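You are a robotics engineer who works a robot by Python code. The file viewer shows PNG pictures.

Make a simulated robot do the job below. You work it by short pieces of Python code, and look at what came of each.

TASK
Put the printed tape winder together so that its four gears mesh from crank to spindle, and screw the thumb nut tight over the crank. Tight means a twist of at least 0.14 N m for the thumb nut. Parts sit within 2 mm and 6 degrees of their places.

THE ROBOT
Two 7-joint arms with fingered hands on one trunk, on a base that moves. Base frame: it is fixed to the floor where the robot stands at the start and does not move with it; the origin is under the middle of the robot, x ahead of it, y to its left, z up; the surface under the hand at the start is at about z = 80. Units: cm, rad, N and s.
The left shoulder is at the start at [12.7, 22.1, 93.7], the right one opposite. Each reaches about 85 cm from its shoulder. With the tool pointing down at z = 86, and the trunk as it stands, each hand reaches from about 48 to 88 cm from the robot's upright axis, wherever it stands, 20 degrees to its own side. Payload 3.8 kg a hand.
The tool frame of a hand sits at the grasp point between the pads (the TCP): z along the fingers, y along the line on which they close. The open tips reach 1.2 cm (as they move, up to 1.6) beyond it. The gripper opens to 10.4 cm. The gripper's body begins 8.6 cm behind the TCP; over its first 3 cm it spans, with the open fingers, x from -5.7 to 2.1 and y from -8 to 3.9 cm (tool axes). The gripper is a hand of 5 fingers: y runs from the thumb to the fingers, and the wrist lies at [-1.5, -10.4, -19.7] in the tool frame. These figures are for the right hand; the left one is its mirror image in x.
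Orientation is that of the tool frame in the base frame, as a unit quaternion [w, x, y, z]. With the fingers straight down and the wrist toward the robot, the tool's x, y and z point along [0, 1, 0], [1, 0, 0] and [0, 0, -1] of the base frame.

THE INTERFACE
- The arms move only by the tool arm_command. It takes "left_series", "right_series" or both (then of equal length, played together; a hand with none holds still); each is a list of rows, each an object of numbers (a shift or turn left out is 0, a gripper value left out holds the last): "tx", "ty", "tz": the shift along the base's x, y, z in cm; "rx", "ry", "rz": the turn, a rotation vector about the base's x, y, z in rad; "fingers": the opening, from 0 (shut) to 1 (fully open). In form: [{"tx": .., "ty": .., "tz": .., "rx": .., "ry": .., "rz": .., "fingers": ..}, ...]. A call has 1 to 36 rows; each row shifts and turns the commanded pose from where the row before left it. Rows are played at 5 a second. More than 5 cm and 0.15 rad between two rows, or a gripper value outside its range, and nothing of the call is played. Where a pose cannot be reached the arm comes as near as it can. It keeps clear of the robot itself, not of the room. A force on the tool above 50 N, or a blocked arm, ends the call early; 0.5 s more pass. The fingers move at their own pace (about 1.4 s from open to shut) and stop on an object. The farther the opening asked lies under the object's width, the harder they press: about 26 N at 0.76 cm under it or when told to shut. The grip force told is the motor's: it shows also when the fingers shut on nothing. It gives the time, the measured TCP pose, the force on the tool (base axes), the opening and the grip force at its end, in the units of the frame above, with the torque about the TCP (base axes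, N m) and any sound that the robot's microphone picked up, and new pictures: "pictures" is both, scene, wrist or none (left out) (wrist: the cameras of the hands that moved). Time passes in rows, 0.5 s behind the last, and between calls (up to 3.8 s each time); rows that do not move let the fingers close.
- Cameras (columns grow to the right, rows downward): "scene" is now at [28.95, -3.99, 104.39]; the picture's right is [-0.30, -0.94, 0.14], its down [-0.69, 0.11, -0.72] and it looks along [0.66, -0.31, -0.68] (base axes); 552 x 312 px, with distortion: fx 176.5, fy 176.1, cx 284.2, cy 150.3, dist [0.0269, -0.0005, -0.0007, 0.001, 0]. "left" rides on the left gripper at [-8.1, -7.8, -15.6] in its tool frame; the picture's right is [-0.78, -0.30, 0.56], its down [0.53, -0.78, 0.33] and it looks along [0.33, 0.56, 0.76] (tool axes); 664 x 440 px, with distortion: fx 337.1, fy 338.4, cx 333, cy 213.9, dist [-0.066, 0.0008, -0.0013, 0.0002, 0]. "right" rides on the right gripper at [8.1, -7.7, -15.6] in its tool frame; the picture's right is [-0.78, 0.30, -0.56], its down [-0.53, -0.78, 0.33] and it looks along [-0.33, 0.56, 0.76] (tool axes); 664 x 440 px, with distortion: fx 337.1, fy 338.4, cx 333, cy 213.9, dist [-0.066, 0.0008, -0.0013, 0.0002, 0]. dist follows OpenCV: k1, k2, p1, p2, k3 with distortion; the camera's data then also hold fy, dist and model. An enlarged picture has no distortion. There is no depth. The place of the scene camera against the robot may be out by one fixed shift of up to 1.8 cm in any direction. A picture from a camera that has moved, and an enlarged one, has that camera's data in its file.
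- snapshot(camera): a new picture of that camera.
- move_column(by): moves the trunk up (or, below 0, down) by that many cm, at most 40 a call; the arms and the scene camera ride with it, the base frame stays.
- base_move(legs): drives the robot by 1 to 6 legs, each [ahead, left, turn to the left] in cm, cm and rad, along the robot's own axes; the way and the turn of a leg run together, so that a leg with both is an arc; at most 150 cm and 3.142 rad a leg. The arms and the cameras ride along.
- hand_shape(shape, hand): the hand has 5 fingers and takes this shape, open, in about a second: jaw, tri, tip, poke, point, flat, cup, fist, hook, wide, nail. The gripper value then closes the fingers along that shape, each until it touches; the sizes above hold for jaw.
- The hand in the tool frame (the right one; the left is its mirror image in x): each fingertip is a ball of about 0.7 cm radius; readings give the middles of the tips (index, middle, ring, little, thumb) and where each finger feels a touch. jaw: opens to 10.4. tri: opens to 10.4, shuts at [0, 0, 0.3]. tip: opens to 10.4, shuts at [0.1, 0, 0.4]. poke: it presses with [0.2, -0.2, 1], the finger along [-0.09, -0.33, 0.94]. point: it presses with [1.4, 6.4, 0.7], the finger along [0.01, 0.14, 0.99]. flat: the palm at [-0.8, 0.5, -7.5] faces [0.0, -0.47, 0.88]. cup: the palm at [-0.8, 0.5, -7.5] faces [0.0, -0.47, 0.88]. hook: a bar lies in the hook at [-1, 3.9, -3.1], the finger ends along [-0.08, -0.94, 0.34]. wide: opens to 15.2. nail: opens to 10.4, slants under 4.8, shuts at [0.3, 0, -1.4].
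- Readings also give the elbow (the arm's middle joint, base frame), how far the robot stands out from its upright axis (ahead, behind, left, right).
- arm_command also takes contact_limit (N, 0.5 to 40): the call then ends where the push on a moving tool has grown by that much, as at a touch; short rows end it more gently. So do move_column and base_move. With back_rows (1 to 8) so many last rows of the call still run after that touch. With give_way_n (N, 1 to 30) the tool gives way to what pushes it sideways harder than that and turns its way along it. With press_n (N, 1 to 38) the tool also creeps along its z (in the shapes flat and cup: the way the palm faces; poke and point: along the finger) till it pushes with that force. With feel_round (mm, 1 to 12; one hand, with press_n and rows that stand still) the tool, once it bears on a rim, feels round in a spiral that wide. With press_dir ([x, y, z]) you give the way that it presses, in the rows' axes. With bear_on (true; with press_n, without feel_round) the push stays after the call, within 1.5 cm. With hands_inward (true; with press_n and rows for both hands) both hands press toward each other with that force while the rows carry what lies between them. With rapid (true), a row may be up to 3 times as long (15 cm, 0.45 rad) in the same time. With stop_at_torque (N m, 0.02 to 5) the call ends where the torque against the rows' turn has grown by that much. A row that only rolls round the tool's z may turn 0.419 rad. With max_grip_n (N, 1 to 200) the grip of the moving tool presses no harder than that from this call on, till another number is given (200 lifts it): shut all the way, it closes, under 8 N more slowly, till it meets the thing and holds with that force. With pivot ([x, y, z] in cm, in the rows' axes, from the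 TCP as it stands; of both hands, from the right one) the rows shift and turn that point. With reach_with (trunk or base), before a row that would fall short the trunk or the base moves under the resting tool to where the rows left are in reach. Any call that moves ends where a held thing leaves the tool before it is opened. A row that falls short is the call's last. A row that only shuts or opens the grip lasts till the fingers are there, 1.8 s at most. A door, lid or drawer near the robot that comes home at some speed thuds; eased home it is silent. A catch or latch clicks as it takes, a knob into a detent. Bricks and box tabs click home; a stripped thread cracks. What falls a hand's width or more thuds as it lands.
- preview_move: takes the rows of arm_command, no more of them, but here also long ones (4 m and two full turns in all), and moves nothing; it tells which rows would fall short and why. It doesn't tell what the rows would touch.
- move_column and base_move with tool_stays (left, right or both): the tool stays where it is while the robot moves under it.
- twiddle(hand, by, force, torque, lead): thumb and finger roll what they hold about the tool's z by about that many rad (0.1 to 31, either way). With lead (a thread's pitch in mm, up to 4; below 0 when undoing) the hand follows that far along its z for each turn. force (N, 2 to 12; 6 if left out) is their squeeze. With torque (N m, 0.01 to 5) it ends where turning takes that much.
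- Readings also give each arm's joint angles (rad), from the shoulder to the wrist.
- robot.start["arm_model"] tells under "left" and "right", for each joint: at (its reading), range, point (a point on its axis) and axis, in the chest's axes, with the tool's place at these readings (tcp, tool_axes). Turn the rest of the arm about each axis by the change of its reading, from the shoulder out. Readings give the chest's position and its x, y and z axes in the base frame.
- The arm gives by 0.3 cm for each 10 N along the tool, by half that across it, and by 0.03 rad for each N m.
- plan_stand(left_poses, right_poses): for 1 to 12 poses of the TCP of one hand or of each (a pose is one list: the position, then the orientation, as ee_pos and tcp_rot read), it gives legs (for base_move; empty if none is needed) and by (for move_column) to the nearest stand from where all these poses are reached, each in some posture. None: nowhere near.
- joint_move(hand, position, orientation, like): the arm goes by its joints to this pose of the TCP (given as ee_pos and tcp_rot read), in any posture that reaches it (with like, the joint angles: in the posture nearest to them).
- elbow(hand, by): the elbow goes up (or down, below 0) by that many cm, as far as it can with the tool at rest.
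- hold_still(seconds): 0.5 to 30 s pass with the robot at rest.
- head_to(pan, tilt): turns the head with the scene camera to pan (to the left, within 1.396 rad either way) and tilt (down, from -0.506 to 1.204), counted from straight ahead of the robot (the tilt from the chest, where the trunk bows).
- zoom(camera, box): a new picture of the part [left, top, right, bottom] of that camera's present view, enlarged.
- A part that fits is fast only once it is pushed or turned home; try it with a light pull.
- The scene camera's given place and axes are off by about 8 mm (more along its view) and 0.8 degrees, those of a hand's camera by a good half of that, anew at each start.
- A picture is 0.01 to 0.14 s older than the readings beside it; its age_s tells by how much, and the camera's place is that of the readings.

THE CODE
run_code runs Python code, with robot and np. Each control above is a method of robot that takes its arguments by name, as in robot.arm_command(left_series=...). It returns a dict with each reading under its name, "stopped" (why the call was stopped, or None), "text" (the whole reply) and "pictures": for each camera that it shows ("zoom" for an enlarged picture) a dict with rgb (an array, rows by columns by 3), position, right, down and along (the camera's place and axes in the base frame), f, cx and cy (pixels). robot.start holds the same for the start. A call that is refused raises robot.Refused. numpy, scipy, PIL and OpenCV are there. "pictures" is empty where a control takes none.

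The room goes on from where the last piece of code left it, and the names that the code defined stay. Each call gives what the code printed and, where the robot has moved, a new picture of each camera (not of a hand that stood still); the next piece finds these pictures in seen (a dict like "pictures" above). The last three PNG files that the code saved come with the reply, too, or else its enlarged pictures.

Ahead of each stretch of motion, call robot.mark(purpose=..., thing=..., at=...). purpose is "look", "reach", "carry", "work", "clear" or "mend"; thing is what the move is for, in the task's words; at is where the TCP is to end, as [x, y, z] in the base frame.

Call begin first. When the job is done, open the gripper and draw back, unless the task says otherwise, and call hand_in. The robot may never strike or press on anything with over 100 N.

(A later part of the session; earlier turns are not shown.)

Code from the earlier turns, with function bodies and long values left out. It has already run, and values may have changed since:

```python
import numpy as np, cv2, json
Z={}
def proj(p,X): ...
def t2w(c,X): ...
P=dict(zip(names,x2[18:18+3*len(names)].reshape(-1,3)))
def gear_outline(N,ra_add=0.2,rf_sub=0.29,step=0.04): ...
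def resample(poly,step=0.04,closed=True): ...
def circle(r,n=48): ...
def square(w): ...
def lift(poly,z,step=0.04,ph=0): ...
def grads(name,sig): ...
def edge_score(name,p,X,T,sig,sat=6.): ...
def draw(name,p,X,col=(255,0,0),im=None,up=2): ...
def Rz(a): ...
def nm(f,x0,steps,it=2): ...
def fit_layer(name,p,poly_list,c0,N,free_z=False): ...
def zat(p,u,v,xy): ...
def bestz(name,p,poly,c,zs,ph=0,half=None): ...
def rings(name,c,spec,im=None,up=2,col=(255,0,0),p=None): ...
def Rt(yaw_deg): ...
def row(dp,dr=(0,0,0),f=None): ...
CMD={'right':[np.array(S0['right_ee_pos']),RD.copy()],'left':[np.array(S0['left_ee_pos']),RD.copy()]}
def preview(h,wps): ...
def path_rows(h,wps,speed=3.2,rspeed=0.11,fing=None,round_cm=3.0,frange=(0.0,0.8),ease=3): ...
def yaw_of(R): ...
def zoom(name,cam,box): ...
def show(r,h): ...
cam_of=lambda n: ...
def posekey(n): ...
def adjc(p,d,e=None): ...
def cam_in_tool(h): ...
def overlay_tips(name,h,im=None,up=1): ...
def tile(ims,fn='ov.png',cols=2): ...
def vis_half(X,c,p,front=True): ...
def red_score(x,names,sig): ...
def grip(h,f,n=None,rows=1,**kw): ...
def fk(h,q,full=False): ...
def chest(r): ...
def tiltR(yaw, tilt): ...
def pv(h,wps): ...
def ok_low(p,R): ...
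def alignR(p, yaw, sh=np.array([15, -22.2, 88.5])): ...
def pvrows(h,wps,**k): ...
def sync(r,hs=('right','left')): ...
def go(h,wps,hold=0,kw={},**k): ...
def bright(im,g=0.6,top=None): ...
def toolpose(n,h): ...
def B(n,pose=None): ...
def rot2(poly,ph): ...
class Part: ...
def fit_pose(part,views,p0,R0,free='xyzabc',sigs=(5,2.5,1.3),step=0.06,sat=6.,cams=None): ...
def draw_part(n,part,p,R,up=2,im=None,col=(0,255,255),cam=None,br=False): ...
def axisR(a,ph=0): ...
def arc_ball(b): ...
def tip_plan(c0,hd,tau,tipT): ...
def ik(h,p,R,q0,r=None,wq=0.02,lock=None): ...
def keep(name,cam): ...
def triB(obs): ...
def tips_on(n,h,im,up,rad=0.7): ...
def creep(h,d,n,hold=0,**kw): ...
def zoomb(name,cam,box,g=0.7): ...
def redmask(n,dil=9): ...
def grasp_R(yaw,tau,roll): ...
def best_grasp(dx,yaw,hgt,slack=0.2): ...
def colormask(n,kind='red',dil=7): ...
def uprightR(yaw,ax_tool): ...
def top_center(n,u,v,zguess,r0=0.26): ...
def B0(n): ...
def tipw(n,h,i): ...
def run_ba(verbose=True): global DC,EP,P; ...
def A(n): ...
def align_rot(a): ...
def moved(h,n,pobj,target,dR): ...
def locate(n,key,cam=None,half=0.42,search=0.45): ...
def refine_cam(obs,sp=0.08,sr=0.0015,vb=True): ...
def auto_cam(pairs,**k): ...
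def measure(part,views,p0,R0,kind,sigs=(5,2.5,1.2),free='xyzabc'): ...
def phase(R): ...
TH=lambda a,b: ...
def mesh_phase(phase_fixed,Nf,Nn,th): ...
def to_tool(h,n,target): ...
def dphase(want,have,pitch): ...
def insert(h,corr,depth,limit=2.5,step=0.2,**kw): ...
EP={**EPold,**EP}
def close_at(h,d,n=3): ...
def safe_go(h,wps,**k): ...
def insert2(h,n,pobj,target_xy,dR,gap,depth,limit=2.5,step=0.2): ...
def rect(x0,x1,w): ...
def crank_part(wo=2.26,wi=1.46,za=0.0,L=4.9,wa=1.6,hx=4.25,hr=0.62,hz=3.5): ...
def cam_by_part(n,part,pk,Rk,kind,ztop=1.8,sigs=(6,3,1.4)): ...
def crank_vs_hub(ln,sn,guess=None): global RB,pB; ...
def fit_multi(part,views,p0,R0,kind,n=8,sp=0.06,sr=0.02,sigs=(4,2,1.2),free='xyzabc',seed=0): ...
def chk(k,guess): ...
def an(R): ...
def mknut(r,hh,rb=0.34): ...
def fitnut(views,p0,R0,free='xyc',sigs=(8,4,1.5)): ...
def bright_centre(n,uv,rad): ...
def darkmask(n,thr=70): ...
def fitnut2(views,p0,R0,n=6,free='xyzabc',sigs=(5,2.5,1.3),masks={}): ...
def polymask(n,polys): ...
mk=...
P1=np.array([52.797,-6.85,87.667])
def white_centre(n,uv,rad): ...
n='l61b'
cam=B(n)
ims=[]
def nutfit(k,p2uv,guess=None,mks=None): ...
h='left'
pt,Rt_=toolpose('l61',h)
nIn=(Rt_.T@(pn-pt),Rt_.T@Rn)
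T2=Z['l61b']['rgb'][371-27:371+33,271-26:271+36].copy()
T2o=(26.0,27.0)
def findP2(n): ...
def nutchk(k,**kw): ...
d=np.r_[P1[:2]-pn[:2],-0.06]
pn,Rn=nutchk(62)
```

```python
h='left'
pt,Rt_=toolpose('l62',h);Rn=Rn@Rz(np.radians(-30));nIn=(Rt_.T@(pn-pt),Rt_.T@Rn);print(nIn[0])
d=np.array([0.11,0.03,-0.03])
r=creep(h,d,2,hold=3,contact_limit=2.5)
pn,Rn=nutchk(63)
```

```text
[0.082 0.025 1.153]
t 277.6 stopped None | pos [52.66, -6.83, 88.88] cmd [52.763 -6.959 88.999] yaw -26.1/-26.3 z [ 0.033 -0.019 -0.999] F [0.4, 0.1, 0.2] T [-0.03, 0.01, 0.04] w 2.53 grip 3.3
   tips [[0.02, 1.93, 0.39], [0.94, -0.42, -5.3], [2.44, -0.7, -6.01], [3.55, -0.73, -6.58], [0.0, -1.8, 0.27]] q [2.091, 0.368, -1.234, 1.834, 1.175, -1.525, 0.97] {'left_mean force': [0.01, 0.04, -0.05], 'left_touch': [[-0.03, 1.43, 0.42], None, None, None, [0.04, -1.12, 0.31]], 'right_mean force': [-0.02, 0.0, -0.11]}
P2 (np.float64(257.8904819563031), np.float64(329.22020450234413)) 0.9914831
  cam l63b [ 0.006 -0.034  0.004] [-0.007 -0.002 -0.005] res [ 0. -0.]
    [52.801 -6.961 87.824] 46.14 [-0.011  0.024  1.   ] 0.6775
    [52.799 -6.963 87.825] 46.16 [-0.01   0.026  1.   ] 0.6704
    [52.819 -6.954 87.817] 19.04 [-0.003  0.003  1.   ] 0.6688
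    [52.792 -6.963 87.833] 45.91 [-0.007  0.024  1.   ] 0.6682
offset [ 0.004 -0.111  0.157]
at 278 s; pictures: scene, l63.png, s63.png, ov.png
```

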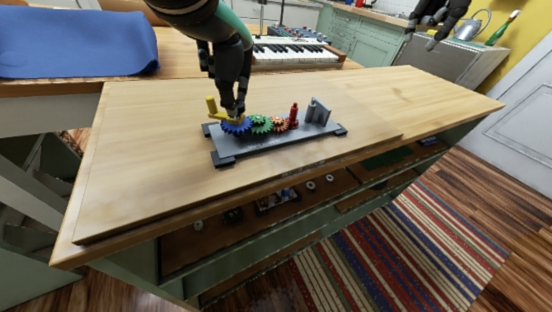

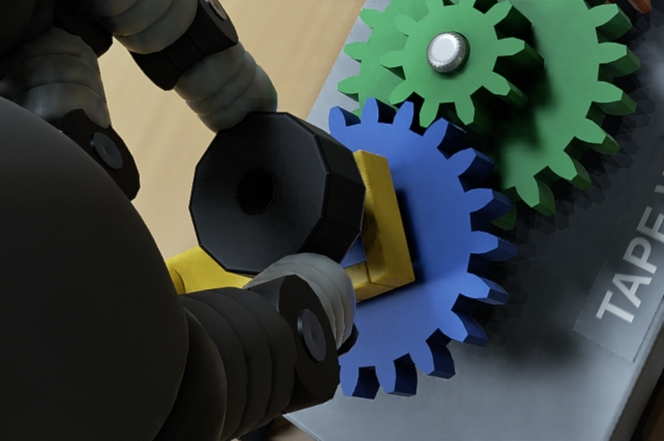

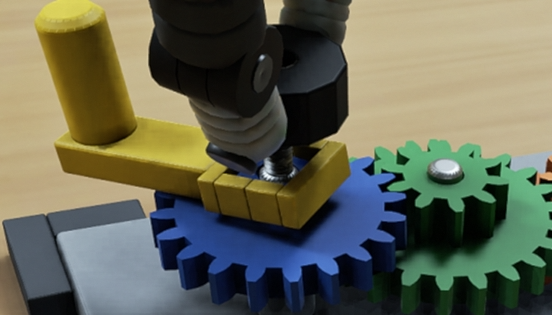

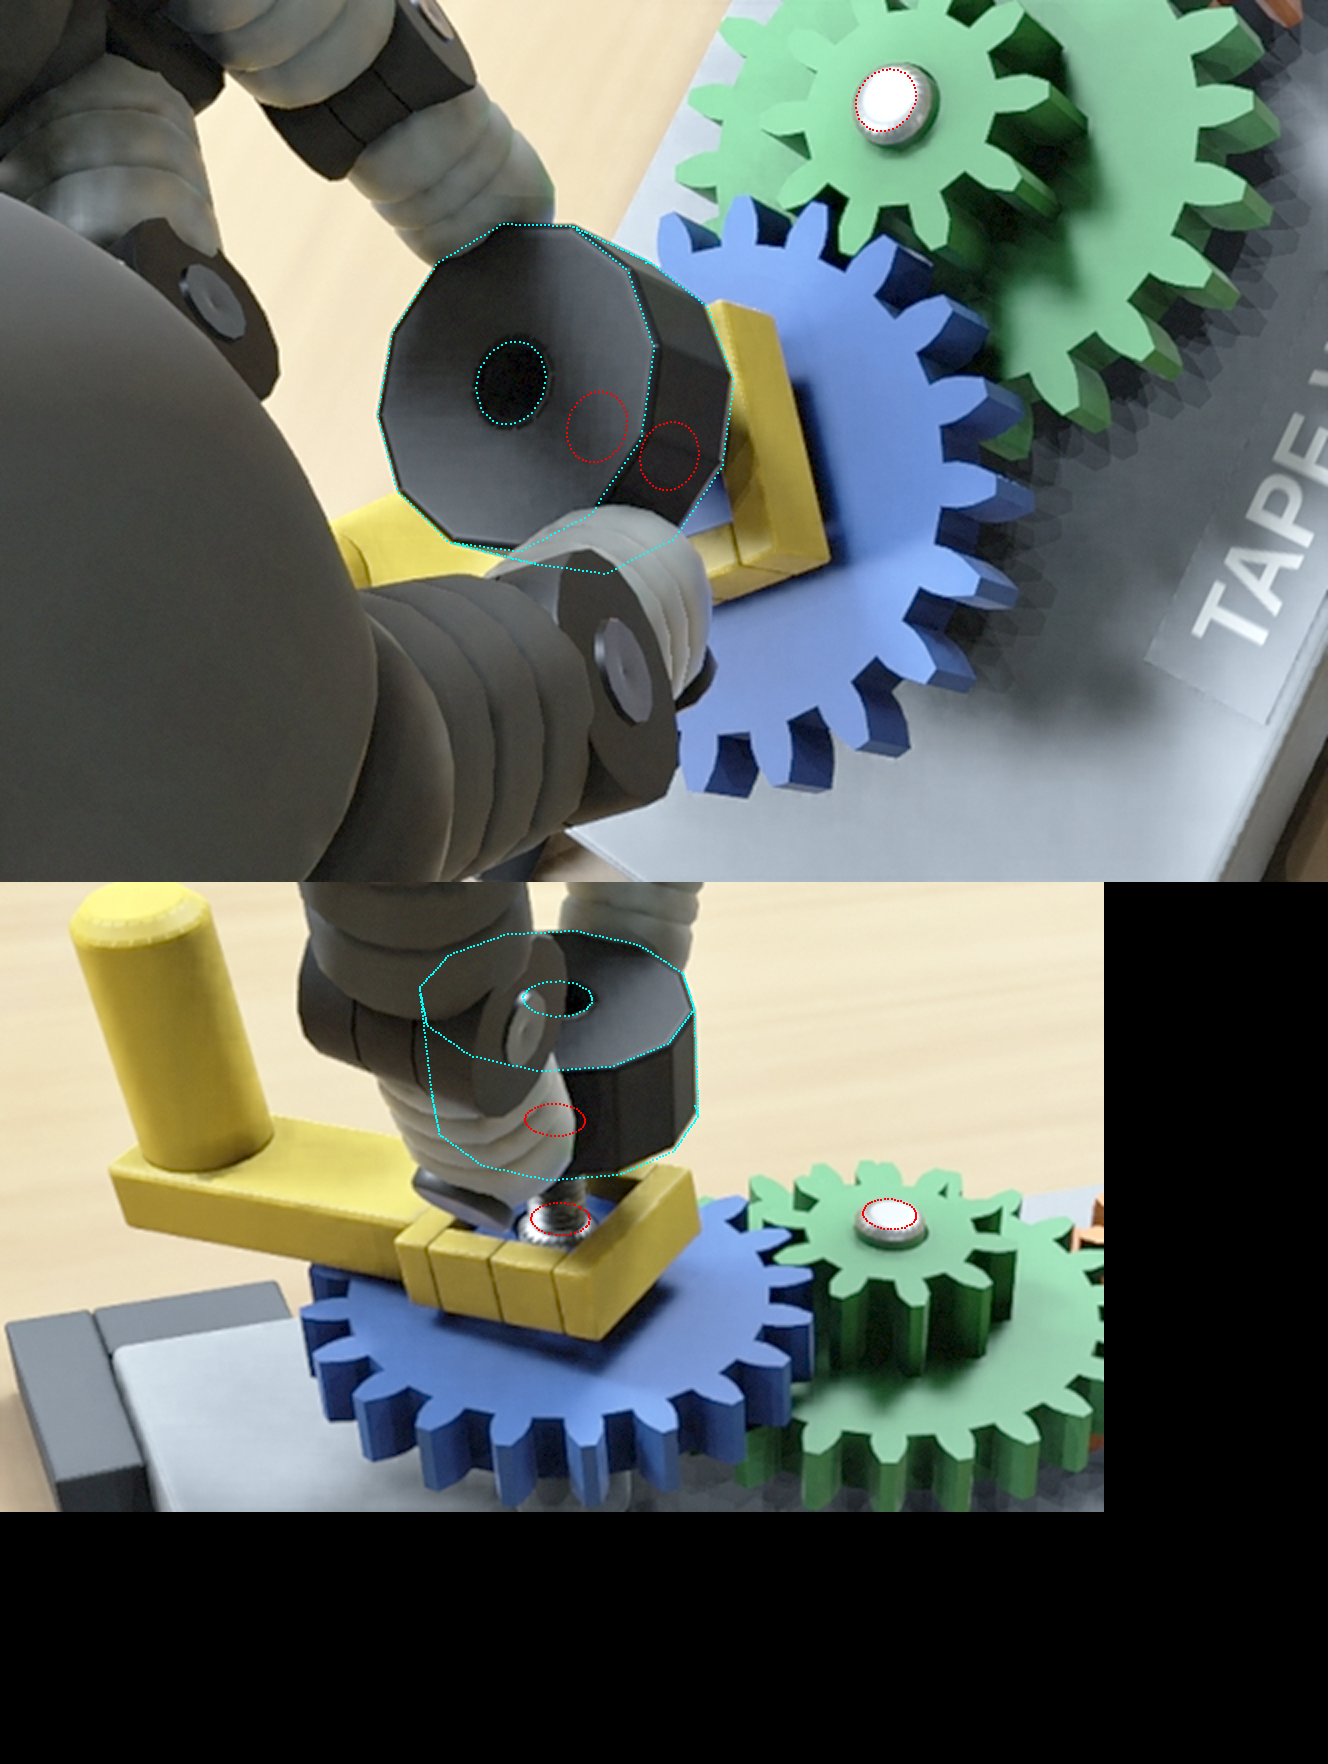

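```python
h='left'
pt,Rt_=toolpose('l63',h);Rn=Rn@Rz(np.radians(-30));nIn=(Rt_.T@(pn-pt),Rt_.T@Rn);print(nIn[0])
d=np.array([0.0,0.10,-0.08])
r=creep(h,d,2,hold=3,contact_limit=2.5)
pn,Rn=nutchk(64)
```

```text
[-0.012  0.106  1.108]
t 278.8 stopped None | pos [52.83, -6.84, 88.83] cmd [52.763 -6.859 88.919] yaw -26.1/-26.3 z [ 0.033 -0.019 -0.999] F [-0.6, 0.0, 0.0] T [-0.02, 0.02, -0.03] w 2.54 grip 3.1
   tips [[0.02, 1.93, 0.39], [0.94, -0.42, -5.3], [2.44, -0.7, -6.01], [3.55, -0.73, -6.58], [0.0, -1.8, 0.27]] q [2.091, 0.37, -1.236, 1.834, 1.175, -1.524, 0.969] {'left_mean force': [-0.02, 0.2, -0.12], 'left_touch': [[0.0, 1.41, 0.4], None, None, None, [0.02, -1.19, 0.24]], 'right_mean force': [0.05, -0.46, 0.16]}
P2 (np.float64(263.3580856025219), np.float64(325.2597809135914)) 0.98690146
  cam l64b [-0.059  0.047 -0.035] [0.01  0.017 0.006] res [0.  0.1]
    [52.851 -6.882 87.785] 47.92 [-0.009  0.023  1.   ] 0.6874
    [52.856 -6.883 87.779] 18.77 [-0.01   0.026  1.   ] 0.6818
    [52.857 -6.883 87.779] 18.91 [-0.01   0.027  1.   ] 0.6818
    [52.857 -6.876 87.777] 19.65 [-0.     0.003  1.   ] 0.6806
offset [ 0.054 -0.032  0.118]
at 279 s; pictures: scene, l64.png, s64.png, ov.png
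```

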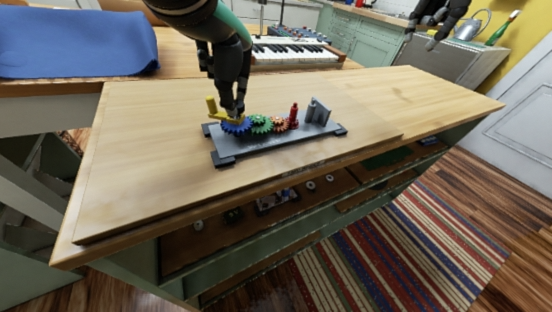

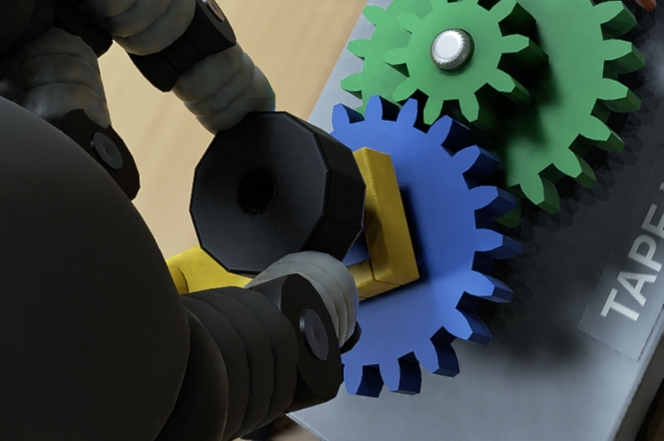

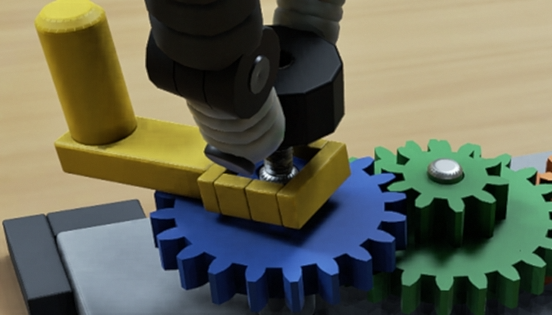

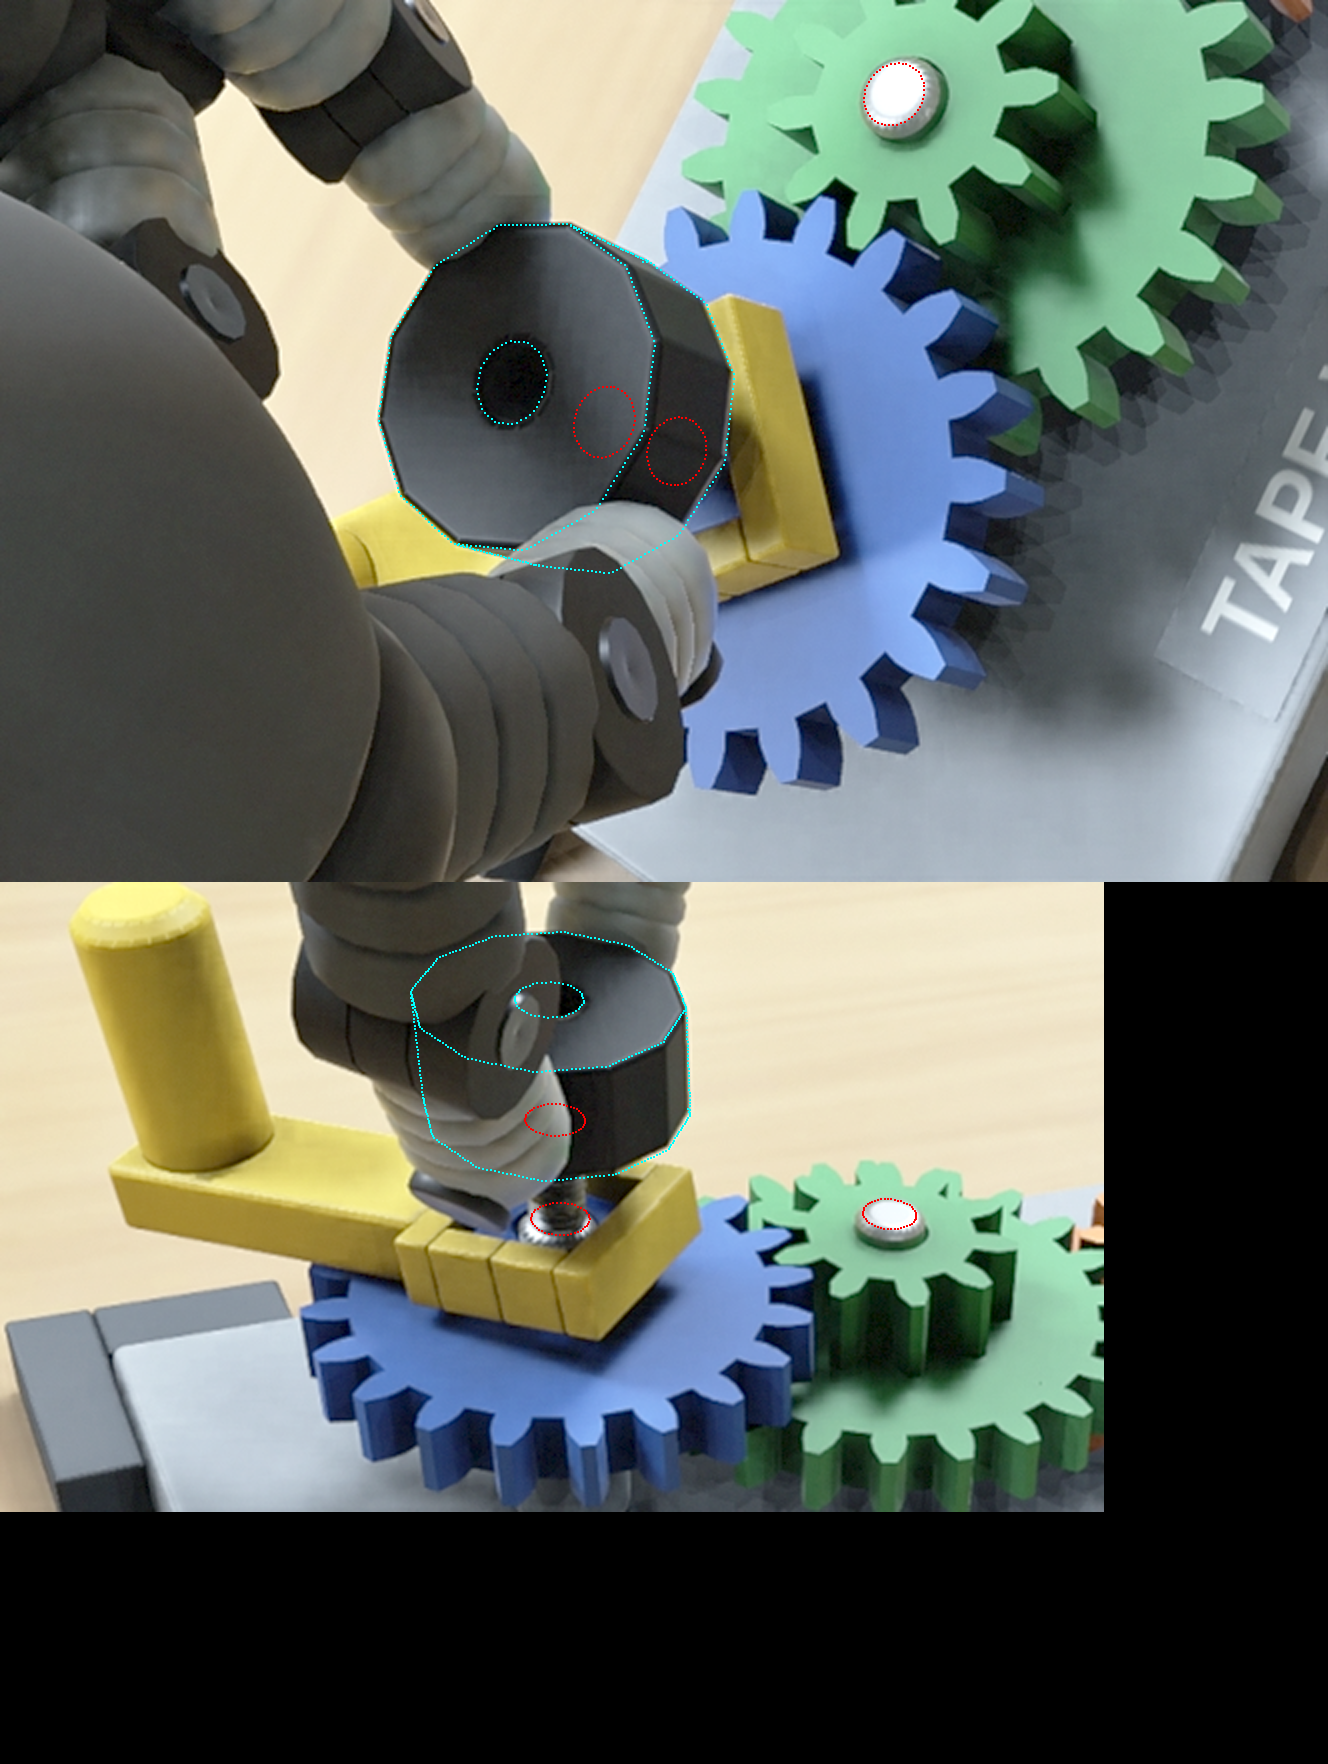

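```python
h='left'
pt,Rt_=toolpose('l64',h);Rn=Rn@Rz(np.radians(-30));nIn=(Rt_.T@(pn-pt),Rt_.T@Rn);print(nIn[0])
rows=[row([-0.035,0.03,-0.06])]+[row([0,0,-0.07])]*6+[row([0,0,0])]*3
r=robot.arm_command(left_series=rows,contact_limit=1.8)
if r['stopped']: sync(r,(h,))
else: CMD[h][0]=CMD[h][0]+[-0.035,0.03,-0.48]
show(r,h);print(r['text'][:300])
pn,Rn=nutchk(65)
```

```text
[ 0.02  -0.01   1.129]
t 281.0 stopped None | pos [52.71, -6.73, 88.38] cmd [52.728 -6.829 88.439] yaw -26.1/-26.3 z [ 0.033 -0.019 -0.999] F [-0.2, 0.1, 0.6] T [0.04, 0.03, -0.01] w 2.55 grip 3.0
   tips [[0.02, 1.93, 0.39], [0.94, -0.42, -5.3], [2.44, -0.7, -6.01], [3.55, -0.73, -6.58], [0.0, -1.8, 0.27]] q [2.08, 0.379, -1.239, 1.848, 1.166, -1.52, 0.974] {'left_mean force': [-0.21, -0.34, -0.09], 'left_touch': [[-0.04, 1.37, 0.42], None, None, None, [-0.09, -1.13, 0.32]], 'right_mean force': [0.29, 0.13, -0.2]}
clock: 281.0
left_ee_pos: [52.71, -6.73, 88.38]
left_tcp_rot: [0.017, 0.848, 0.529, 0.009]
left_wrist_force: [-0.2, 0.1, 0.6]
left_mean force: [-0.21, -0.34, -0.09]
left_ft_torque: [0.04, 0.03, -0.01]
left_gripper_width: 2.55
left_grip_force: 3.0
left_shape: tip
left_fingertips: [[0.02, 1.93, 0.39],
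P2 (np.float64(250.40475198626518), np.float64(302.4086357355118)) 0.97823995
  cam l65b [0.01  0.057 0.005] [ 0.011 -0.003  0.007] res [-0.1  0. ]
    [52.797 -6.78  87.264] 49.46 [0.002 0.061 0.998] 0.6686
    [52.795 -6.779 87.266] 48.85 [0.002 0.06  0.998] 0.6684
    [52.795 -6.779 87.267] 48.84 [0.002 0.06  0.998] 0.6684
    [52.79  -6.774 87.268] 20.83 [0.014 0.038 0.999] 0.658
offset [-0.     0.07  -0.403]
at 281 s; pictures: scene, left, l65.png, s65.png, ov.png
```

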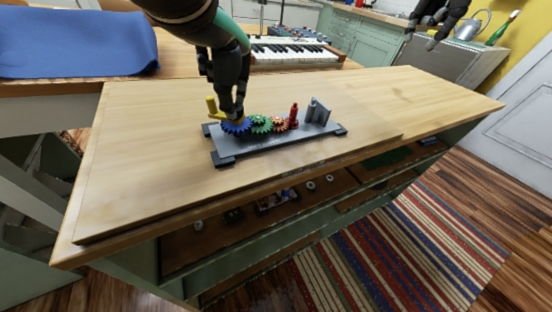

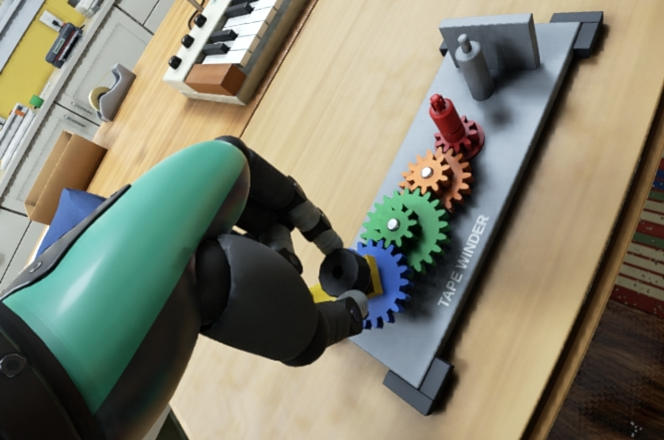

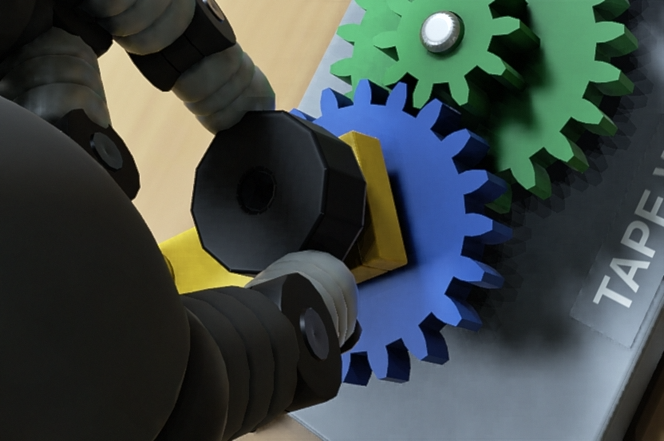

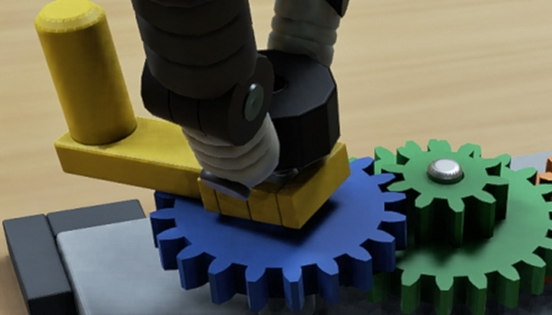

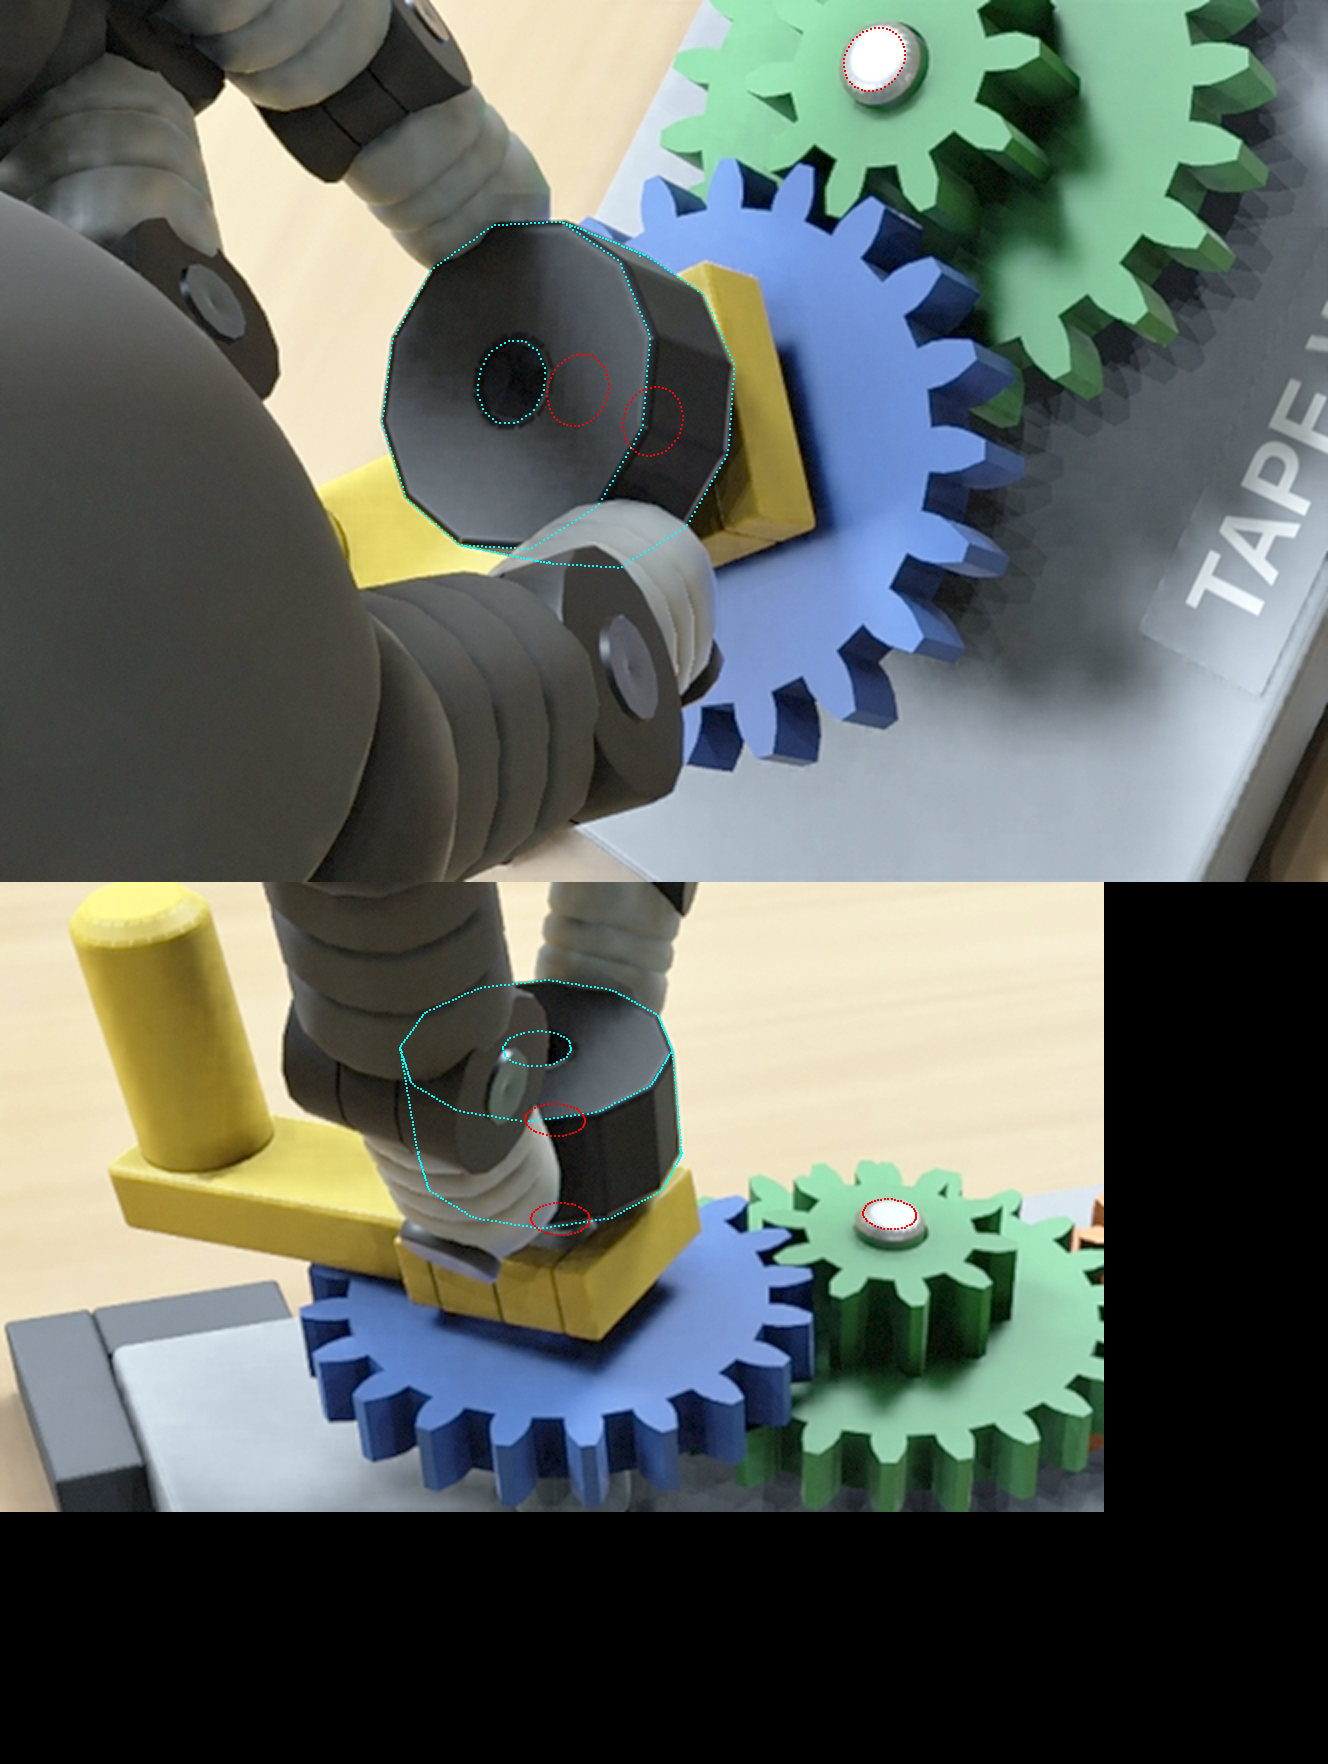

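```python
h='left'
pt,Rt_=toolpose('l65',h);Rn=Rn@Rz(np.radians(-30));nIn=(Rt_.T@(pn-pt),Rt_.T@Rn);print(nIn[0])
rows=[row([0.01,-0.06,-0.06])]+[row([0,0,-0.07])]*9+[row([0,0,0])]*3
r=robot.arm_command(left_series=rows,contact_limit=1.8)
if r['stopped']: sync(r,(h,))
else: CMD[h][0]=CMD[h][0]+[0.01,-0.06,-0.69]
show(r,h)
pn,Rn=nutchk(66,mks={'l66':mk['l60'],'s66':polymask('s66',[[(120,0),(270,0),(270,80),(280,130),(276,180),(200,215),(120,80)]])})
```

```text
[0.03  0.085 1.119]
t 283.6 stopped stopped in row 10 (left hand): the force on the tool changed by as much as was asked; the commanded pose now lies on the row's line, as far along as the tool got | pos [52.65, -6.89, 87.89] cmd [52.65 -6.89 87.89] yaw -26.1/-26.1 z [ 0.033 -0.019 -0.999] F [1.4, 0.5, 0.6] T [-0.02, 0.02, 0.0] w 2.66 grip 3.1
   tips [[-0.07, 1.93, 0.3], [0.94, -0.42, -5.3], [2.44, -0.7, -6.01], [3.55, -0.73, -6.58], [0.08, -1.79, 0.19]] q [2.072, 0.377, -1.244, 1.85, 1.155, -1.515, 0.977] {'left_touch': [[-0.06, 1.38, 0.34], None, None, None, [0.06, -1.2, 0.3]]}
Traceback (most recent call last):
  File "code130", line 9, in <module>
    pn,Rn=nutchk(66,mks={'l66':mk['l60'],'s66':polymask('s66',[[(120,0),(270,0),(270,80),(280,130),(276,180),(200,215),(120,80)]])})
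                                               ~~~~~~~~^^^^^^^^^^^^^^^^^^^^^^^^^^^^^^^^^^^^^^^^^^^^^^^^^^^^^^^^^^^^^^^^^^^^^^^^^^^
  File "code122", line 21, in polymask
    m=np.ones(Z[n]['rgb'].shape[:2],np.uint8)
              ~^^^
KeyError: 's66'
at 284 s; pictures: scene, left
```

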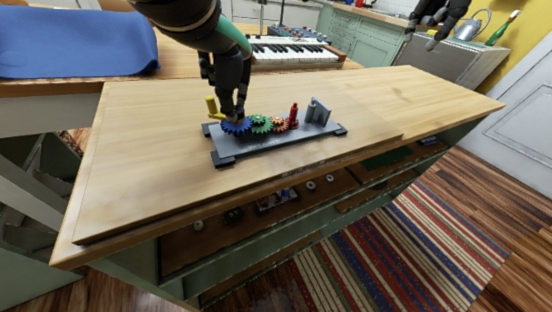

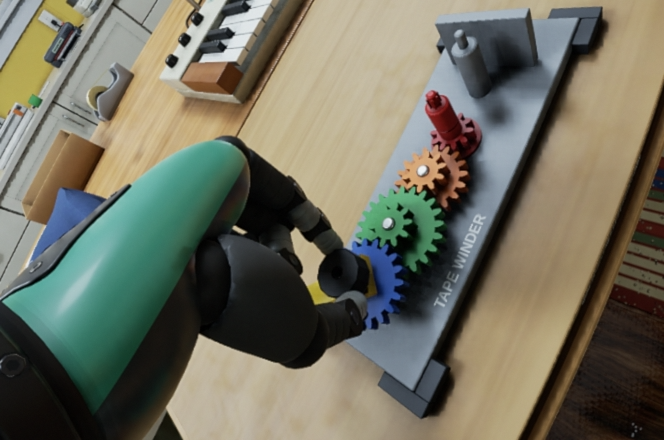

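```python
sm=polymask('s65',[[(120,0),(270,0),(270,80),(280,130),(276,180),(200,215),(120,80)]])
pn,Rn=nutchk(66,mks={'l66':mk['l60'],'s66':sm})
```

```text
P2 (np.float64(229.1682206839323), np.float64(298.5647860765457)) 0.9657761
  cam l66b [-0.004  0.062 -0.004] [0.012 0.001 0.008] res [-0.   0.1]
    [52.797 -6.818 86.831] 48.13 [-0.002  0.021  1.   ] 0.6494
    [52.795 -6.823 86.831] 48.39 [-0.001  0.024  1.   ] 0.6417
    [52.795 -6.823 86.831] 48.4 [-0.001  0.024  1.   ] 0.6411
    [52.795 -6.823 86.831] 48.4 [-0.001  0.024  1.   ] 0.6406
offset [ 0.     0.032 -0.836]
at 284 s; pictures: l66.png, s66.png, ov.png
```

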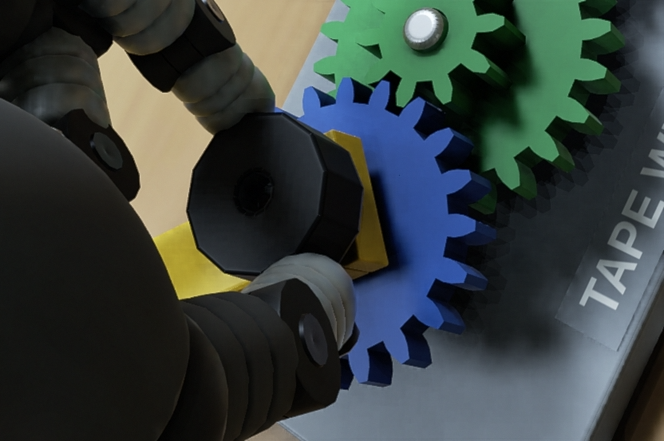

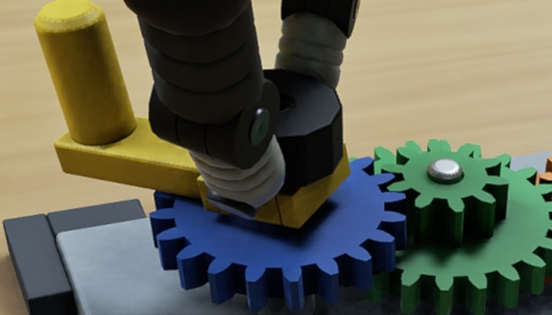

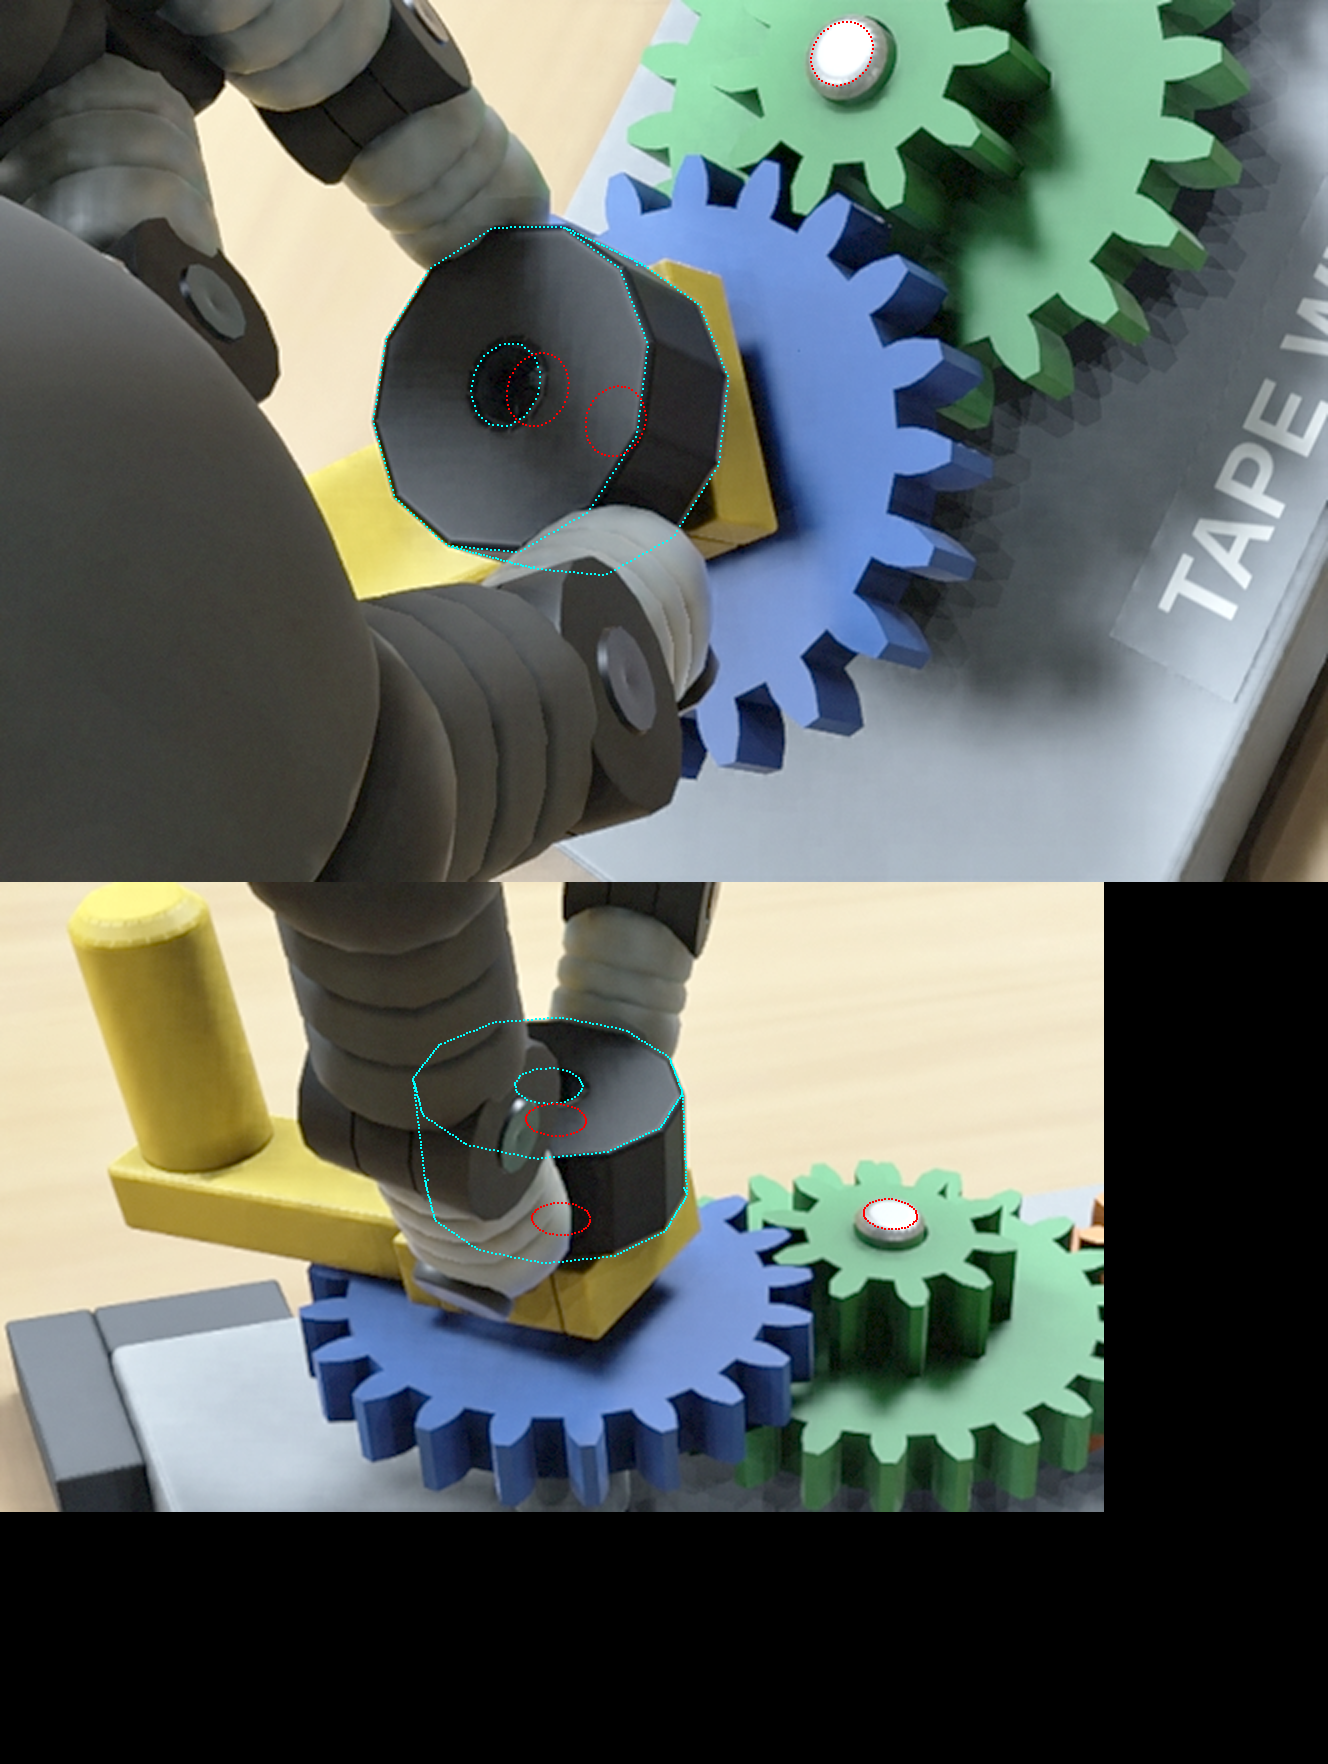

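```python
h='left'
robot.mark(purpose='work',thing='thumb nut',at=[52.7,-6.85,87.45])
r=robot.twiddle(hand='left',by=12.6,force=5,torque=0.18,lead=1)
print(r['text']);sync(r,(h,));show(r,h)
zoom('l67b','left',[365,155,455,255]);zoom('l67','left',[280,215,440,345]);zoom('s67','scene',[216,96,256,136])
```

```text
clock: 325.4
left_ee_pos: [52.53, -6.83, 87.71]
left_tcp_rot: [0.017, 0.848, 0.529, 0.009]
left_wrist_force: [-0.5, -0.2, -0.7]
left_ft_torque: [0.03, 0.01, -0.02]
left_gripper_width: 3.57
left_grip_force: 0.0
left_shape: tip
left_fingertips: [[-0.02, 2.36, 0.39], [0.78, -0.33, -4.57], [2.55, -0.7, -5.36], [3.69, -0.72, -5.95], [-0.01, -2.31, 0.2]]
left_joint angles: [2.068, 0.377, -1.248, 1.855, 1.152, -1.513, 0.981]
left_elbow: [38.62, 30.55, 96.27]
right_ee_pos: [60.01, -45.85, 98.13]
right_tcp_rot: [-0.001, 0.708, 0.706, -0.001]
right_wrist_force: [-1.0, 0.2, -0.2]
right_ft_torque: [-0.06, -0.01, 0.03]
right_gripper_width: 3.96
right_grip_force: 0.0
right_shape: tip
right_fingertips: [[0.07, 2.87, 0.32], [-0.87, -0.37, -4.73], [-2.53, -0.7, -5.54], [-3.76, -0.8, -6.21], [0.03, -2.82, 0.32]]
right_joint angles: [-0.607, 1.932, 1.606, 1.332, 1.545, -1.494, 0.124]
right_elbow: [21.54, -48.62, 100.44]
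trunk travel left (down, up): [-4.9, 40.7]
robot x, y, heading: [-1.83, -0.29, 0.001]
stands out: [67.3, 33.6, 36.6, 53.7]
chest position: [6.95, 0.01, 95.14]
chest axes: [[0.9088, 0.0001, -0.4171], [-0.0001, 1.0, 0.0001], [0.4171, -0.0001, 0.9088]]
head pan, tilt: [-0.339, 0.351]
fingers rolled: 12.566
strokes: 21
t 325.4 stopped None | pos [52.53, -6.83, 87.71] cmd [52.53 -6.83 87.71] yaw -26.1/-26.1 z [ 0.033 -0.019 -0.999] F [-0.5, -0.2, -0.7] T [0.03, 0.01, -0.02] w 3.57 grip 0.0
   tips [[-0.02, 2.36, 0.39], [0.78, -0.33, -4.57], [2.55, -0.7, -5.36], [3.69, -0.72, -5.95], [-0.01, -2.31, 0.2]] q [2.068, 0.377, -1.248, 1.855, 1.152, -1.513, 0.981] {}
at 325 s; pictures: scene, left, l67b.png, l67.png, s67.png
```

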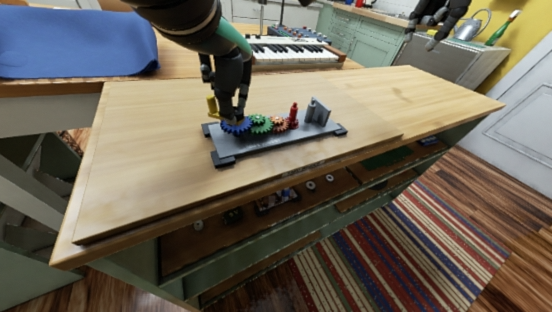

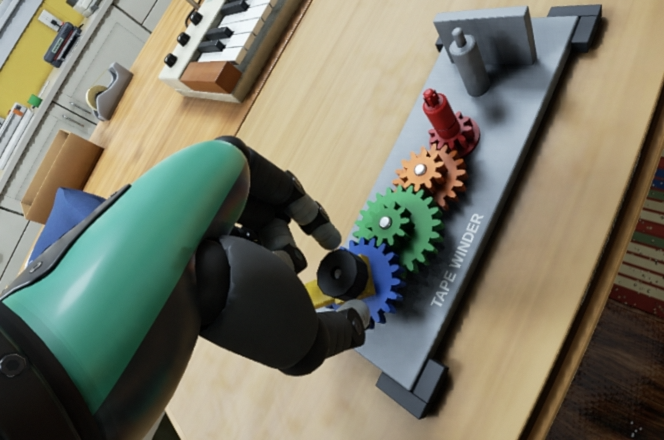

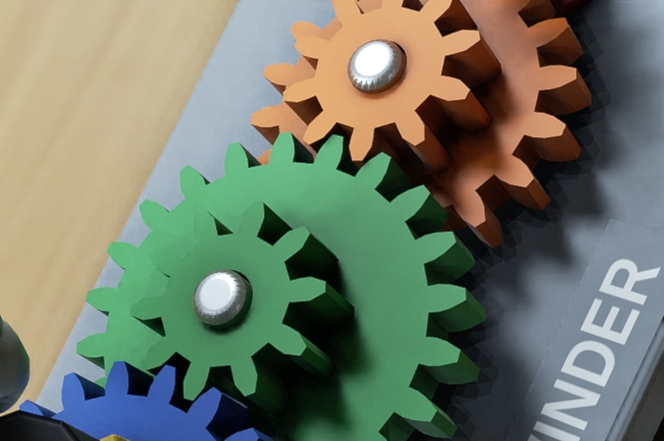

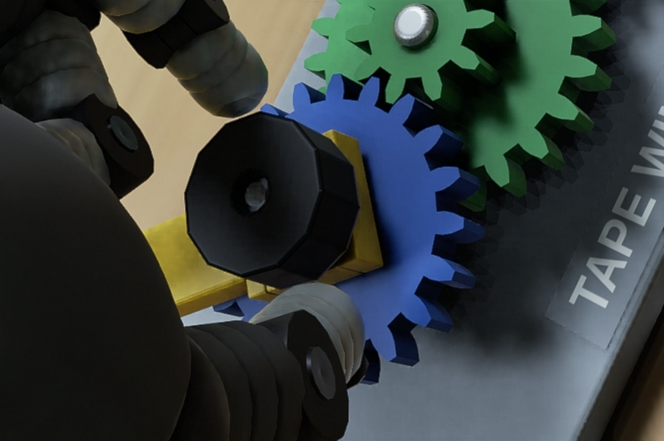

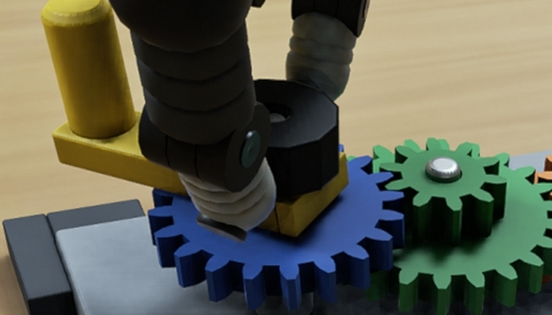

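```python
def state(k,z0,s_p2,thumb=None,lthumb=None):
    ln,lb,sn=f'l{k}',f'l{k}b',f's{k}'
    uv,mx=findP2(lb);refine_cam([(lb,'P2',*uv)],sp=0.1);refine_cam([(sn,'P2',*s_p2)],sp=0.15)
    mks={ln:polymask(ln,[lthumb or [(245,320),(280,284),(330,280),(362,310),(370,380),(200,420),(180,330)]]),sn:polymask(sn,[thumb or [(120,0),(256,0),(256,100),(272,130),(278,210),(230,245),(140,200),(120,80)]])}
    out=[fitnut2([ln,sn],np.r_[P1[:2],z0],Rz(np.radians(a)),n=1,masks=mks,free='xyzc') for a in (0,7.5,15,22.5)];out.sort(key=lambda t:-t[2]);p,R,_=out[0]
    print('nut',p,phase(R)%30,'offset',p-P1)
    pt,Rt_=toolpose(ln,'left');e=EP[posekey(ln)][:3];print('nut centre in tool',Rt_.T@(p+[0,0,0.625]-pt-e))
    tile([draw_part(n,'nut',p,R,up=2,cam=A(n),br=True) for n in (ln,sn)],cols=1);return p,R
pn,Rn=state(67,86.65,(442.5,163.5))
print(proj(A('s66'),P['P2']))
```

```text
cam l67b [0.007 0.02  0.004] [ 0.004 -0.002  0.003] res [-0.  0.]
  cam s67 [-0.022 -0.044 -0.018] [-0.004  0.005 -0.007] res [0. 0.]
    [52.818 -6.803 86.534] 5.7 [0. 0. 1.] 0.6654
    [52.857 -6.783 86.478] 10.35 [0. 0. 1.] 0.651
    [52.819 -6.805 86.533] 35.32 [0. 0. 1.] 0.6637
    [52.819 -6.803 86.533] 35.69 [0. 0. 1.] 0.6647
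nut [52.818 -6.803 86.534] 5.697462897657502 offset [ 0.021  0.047 -1.133]
nut centre in tool [0.153 0.145 0.525]
[[444.693 165.597]]
at 325 s; pictures: ov.png
```

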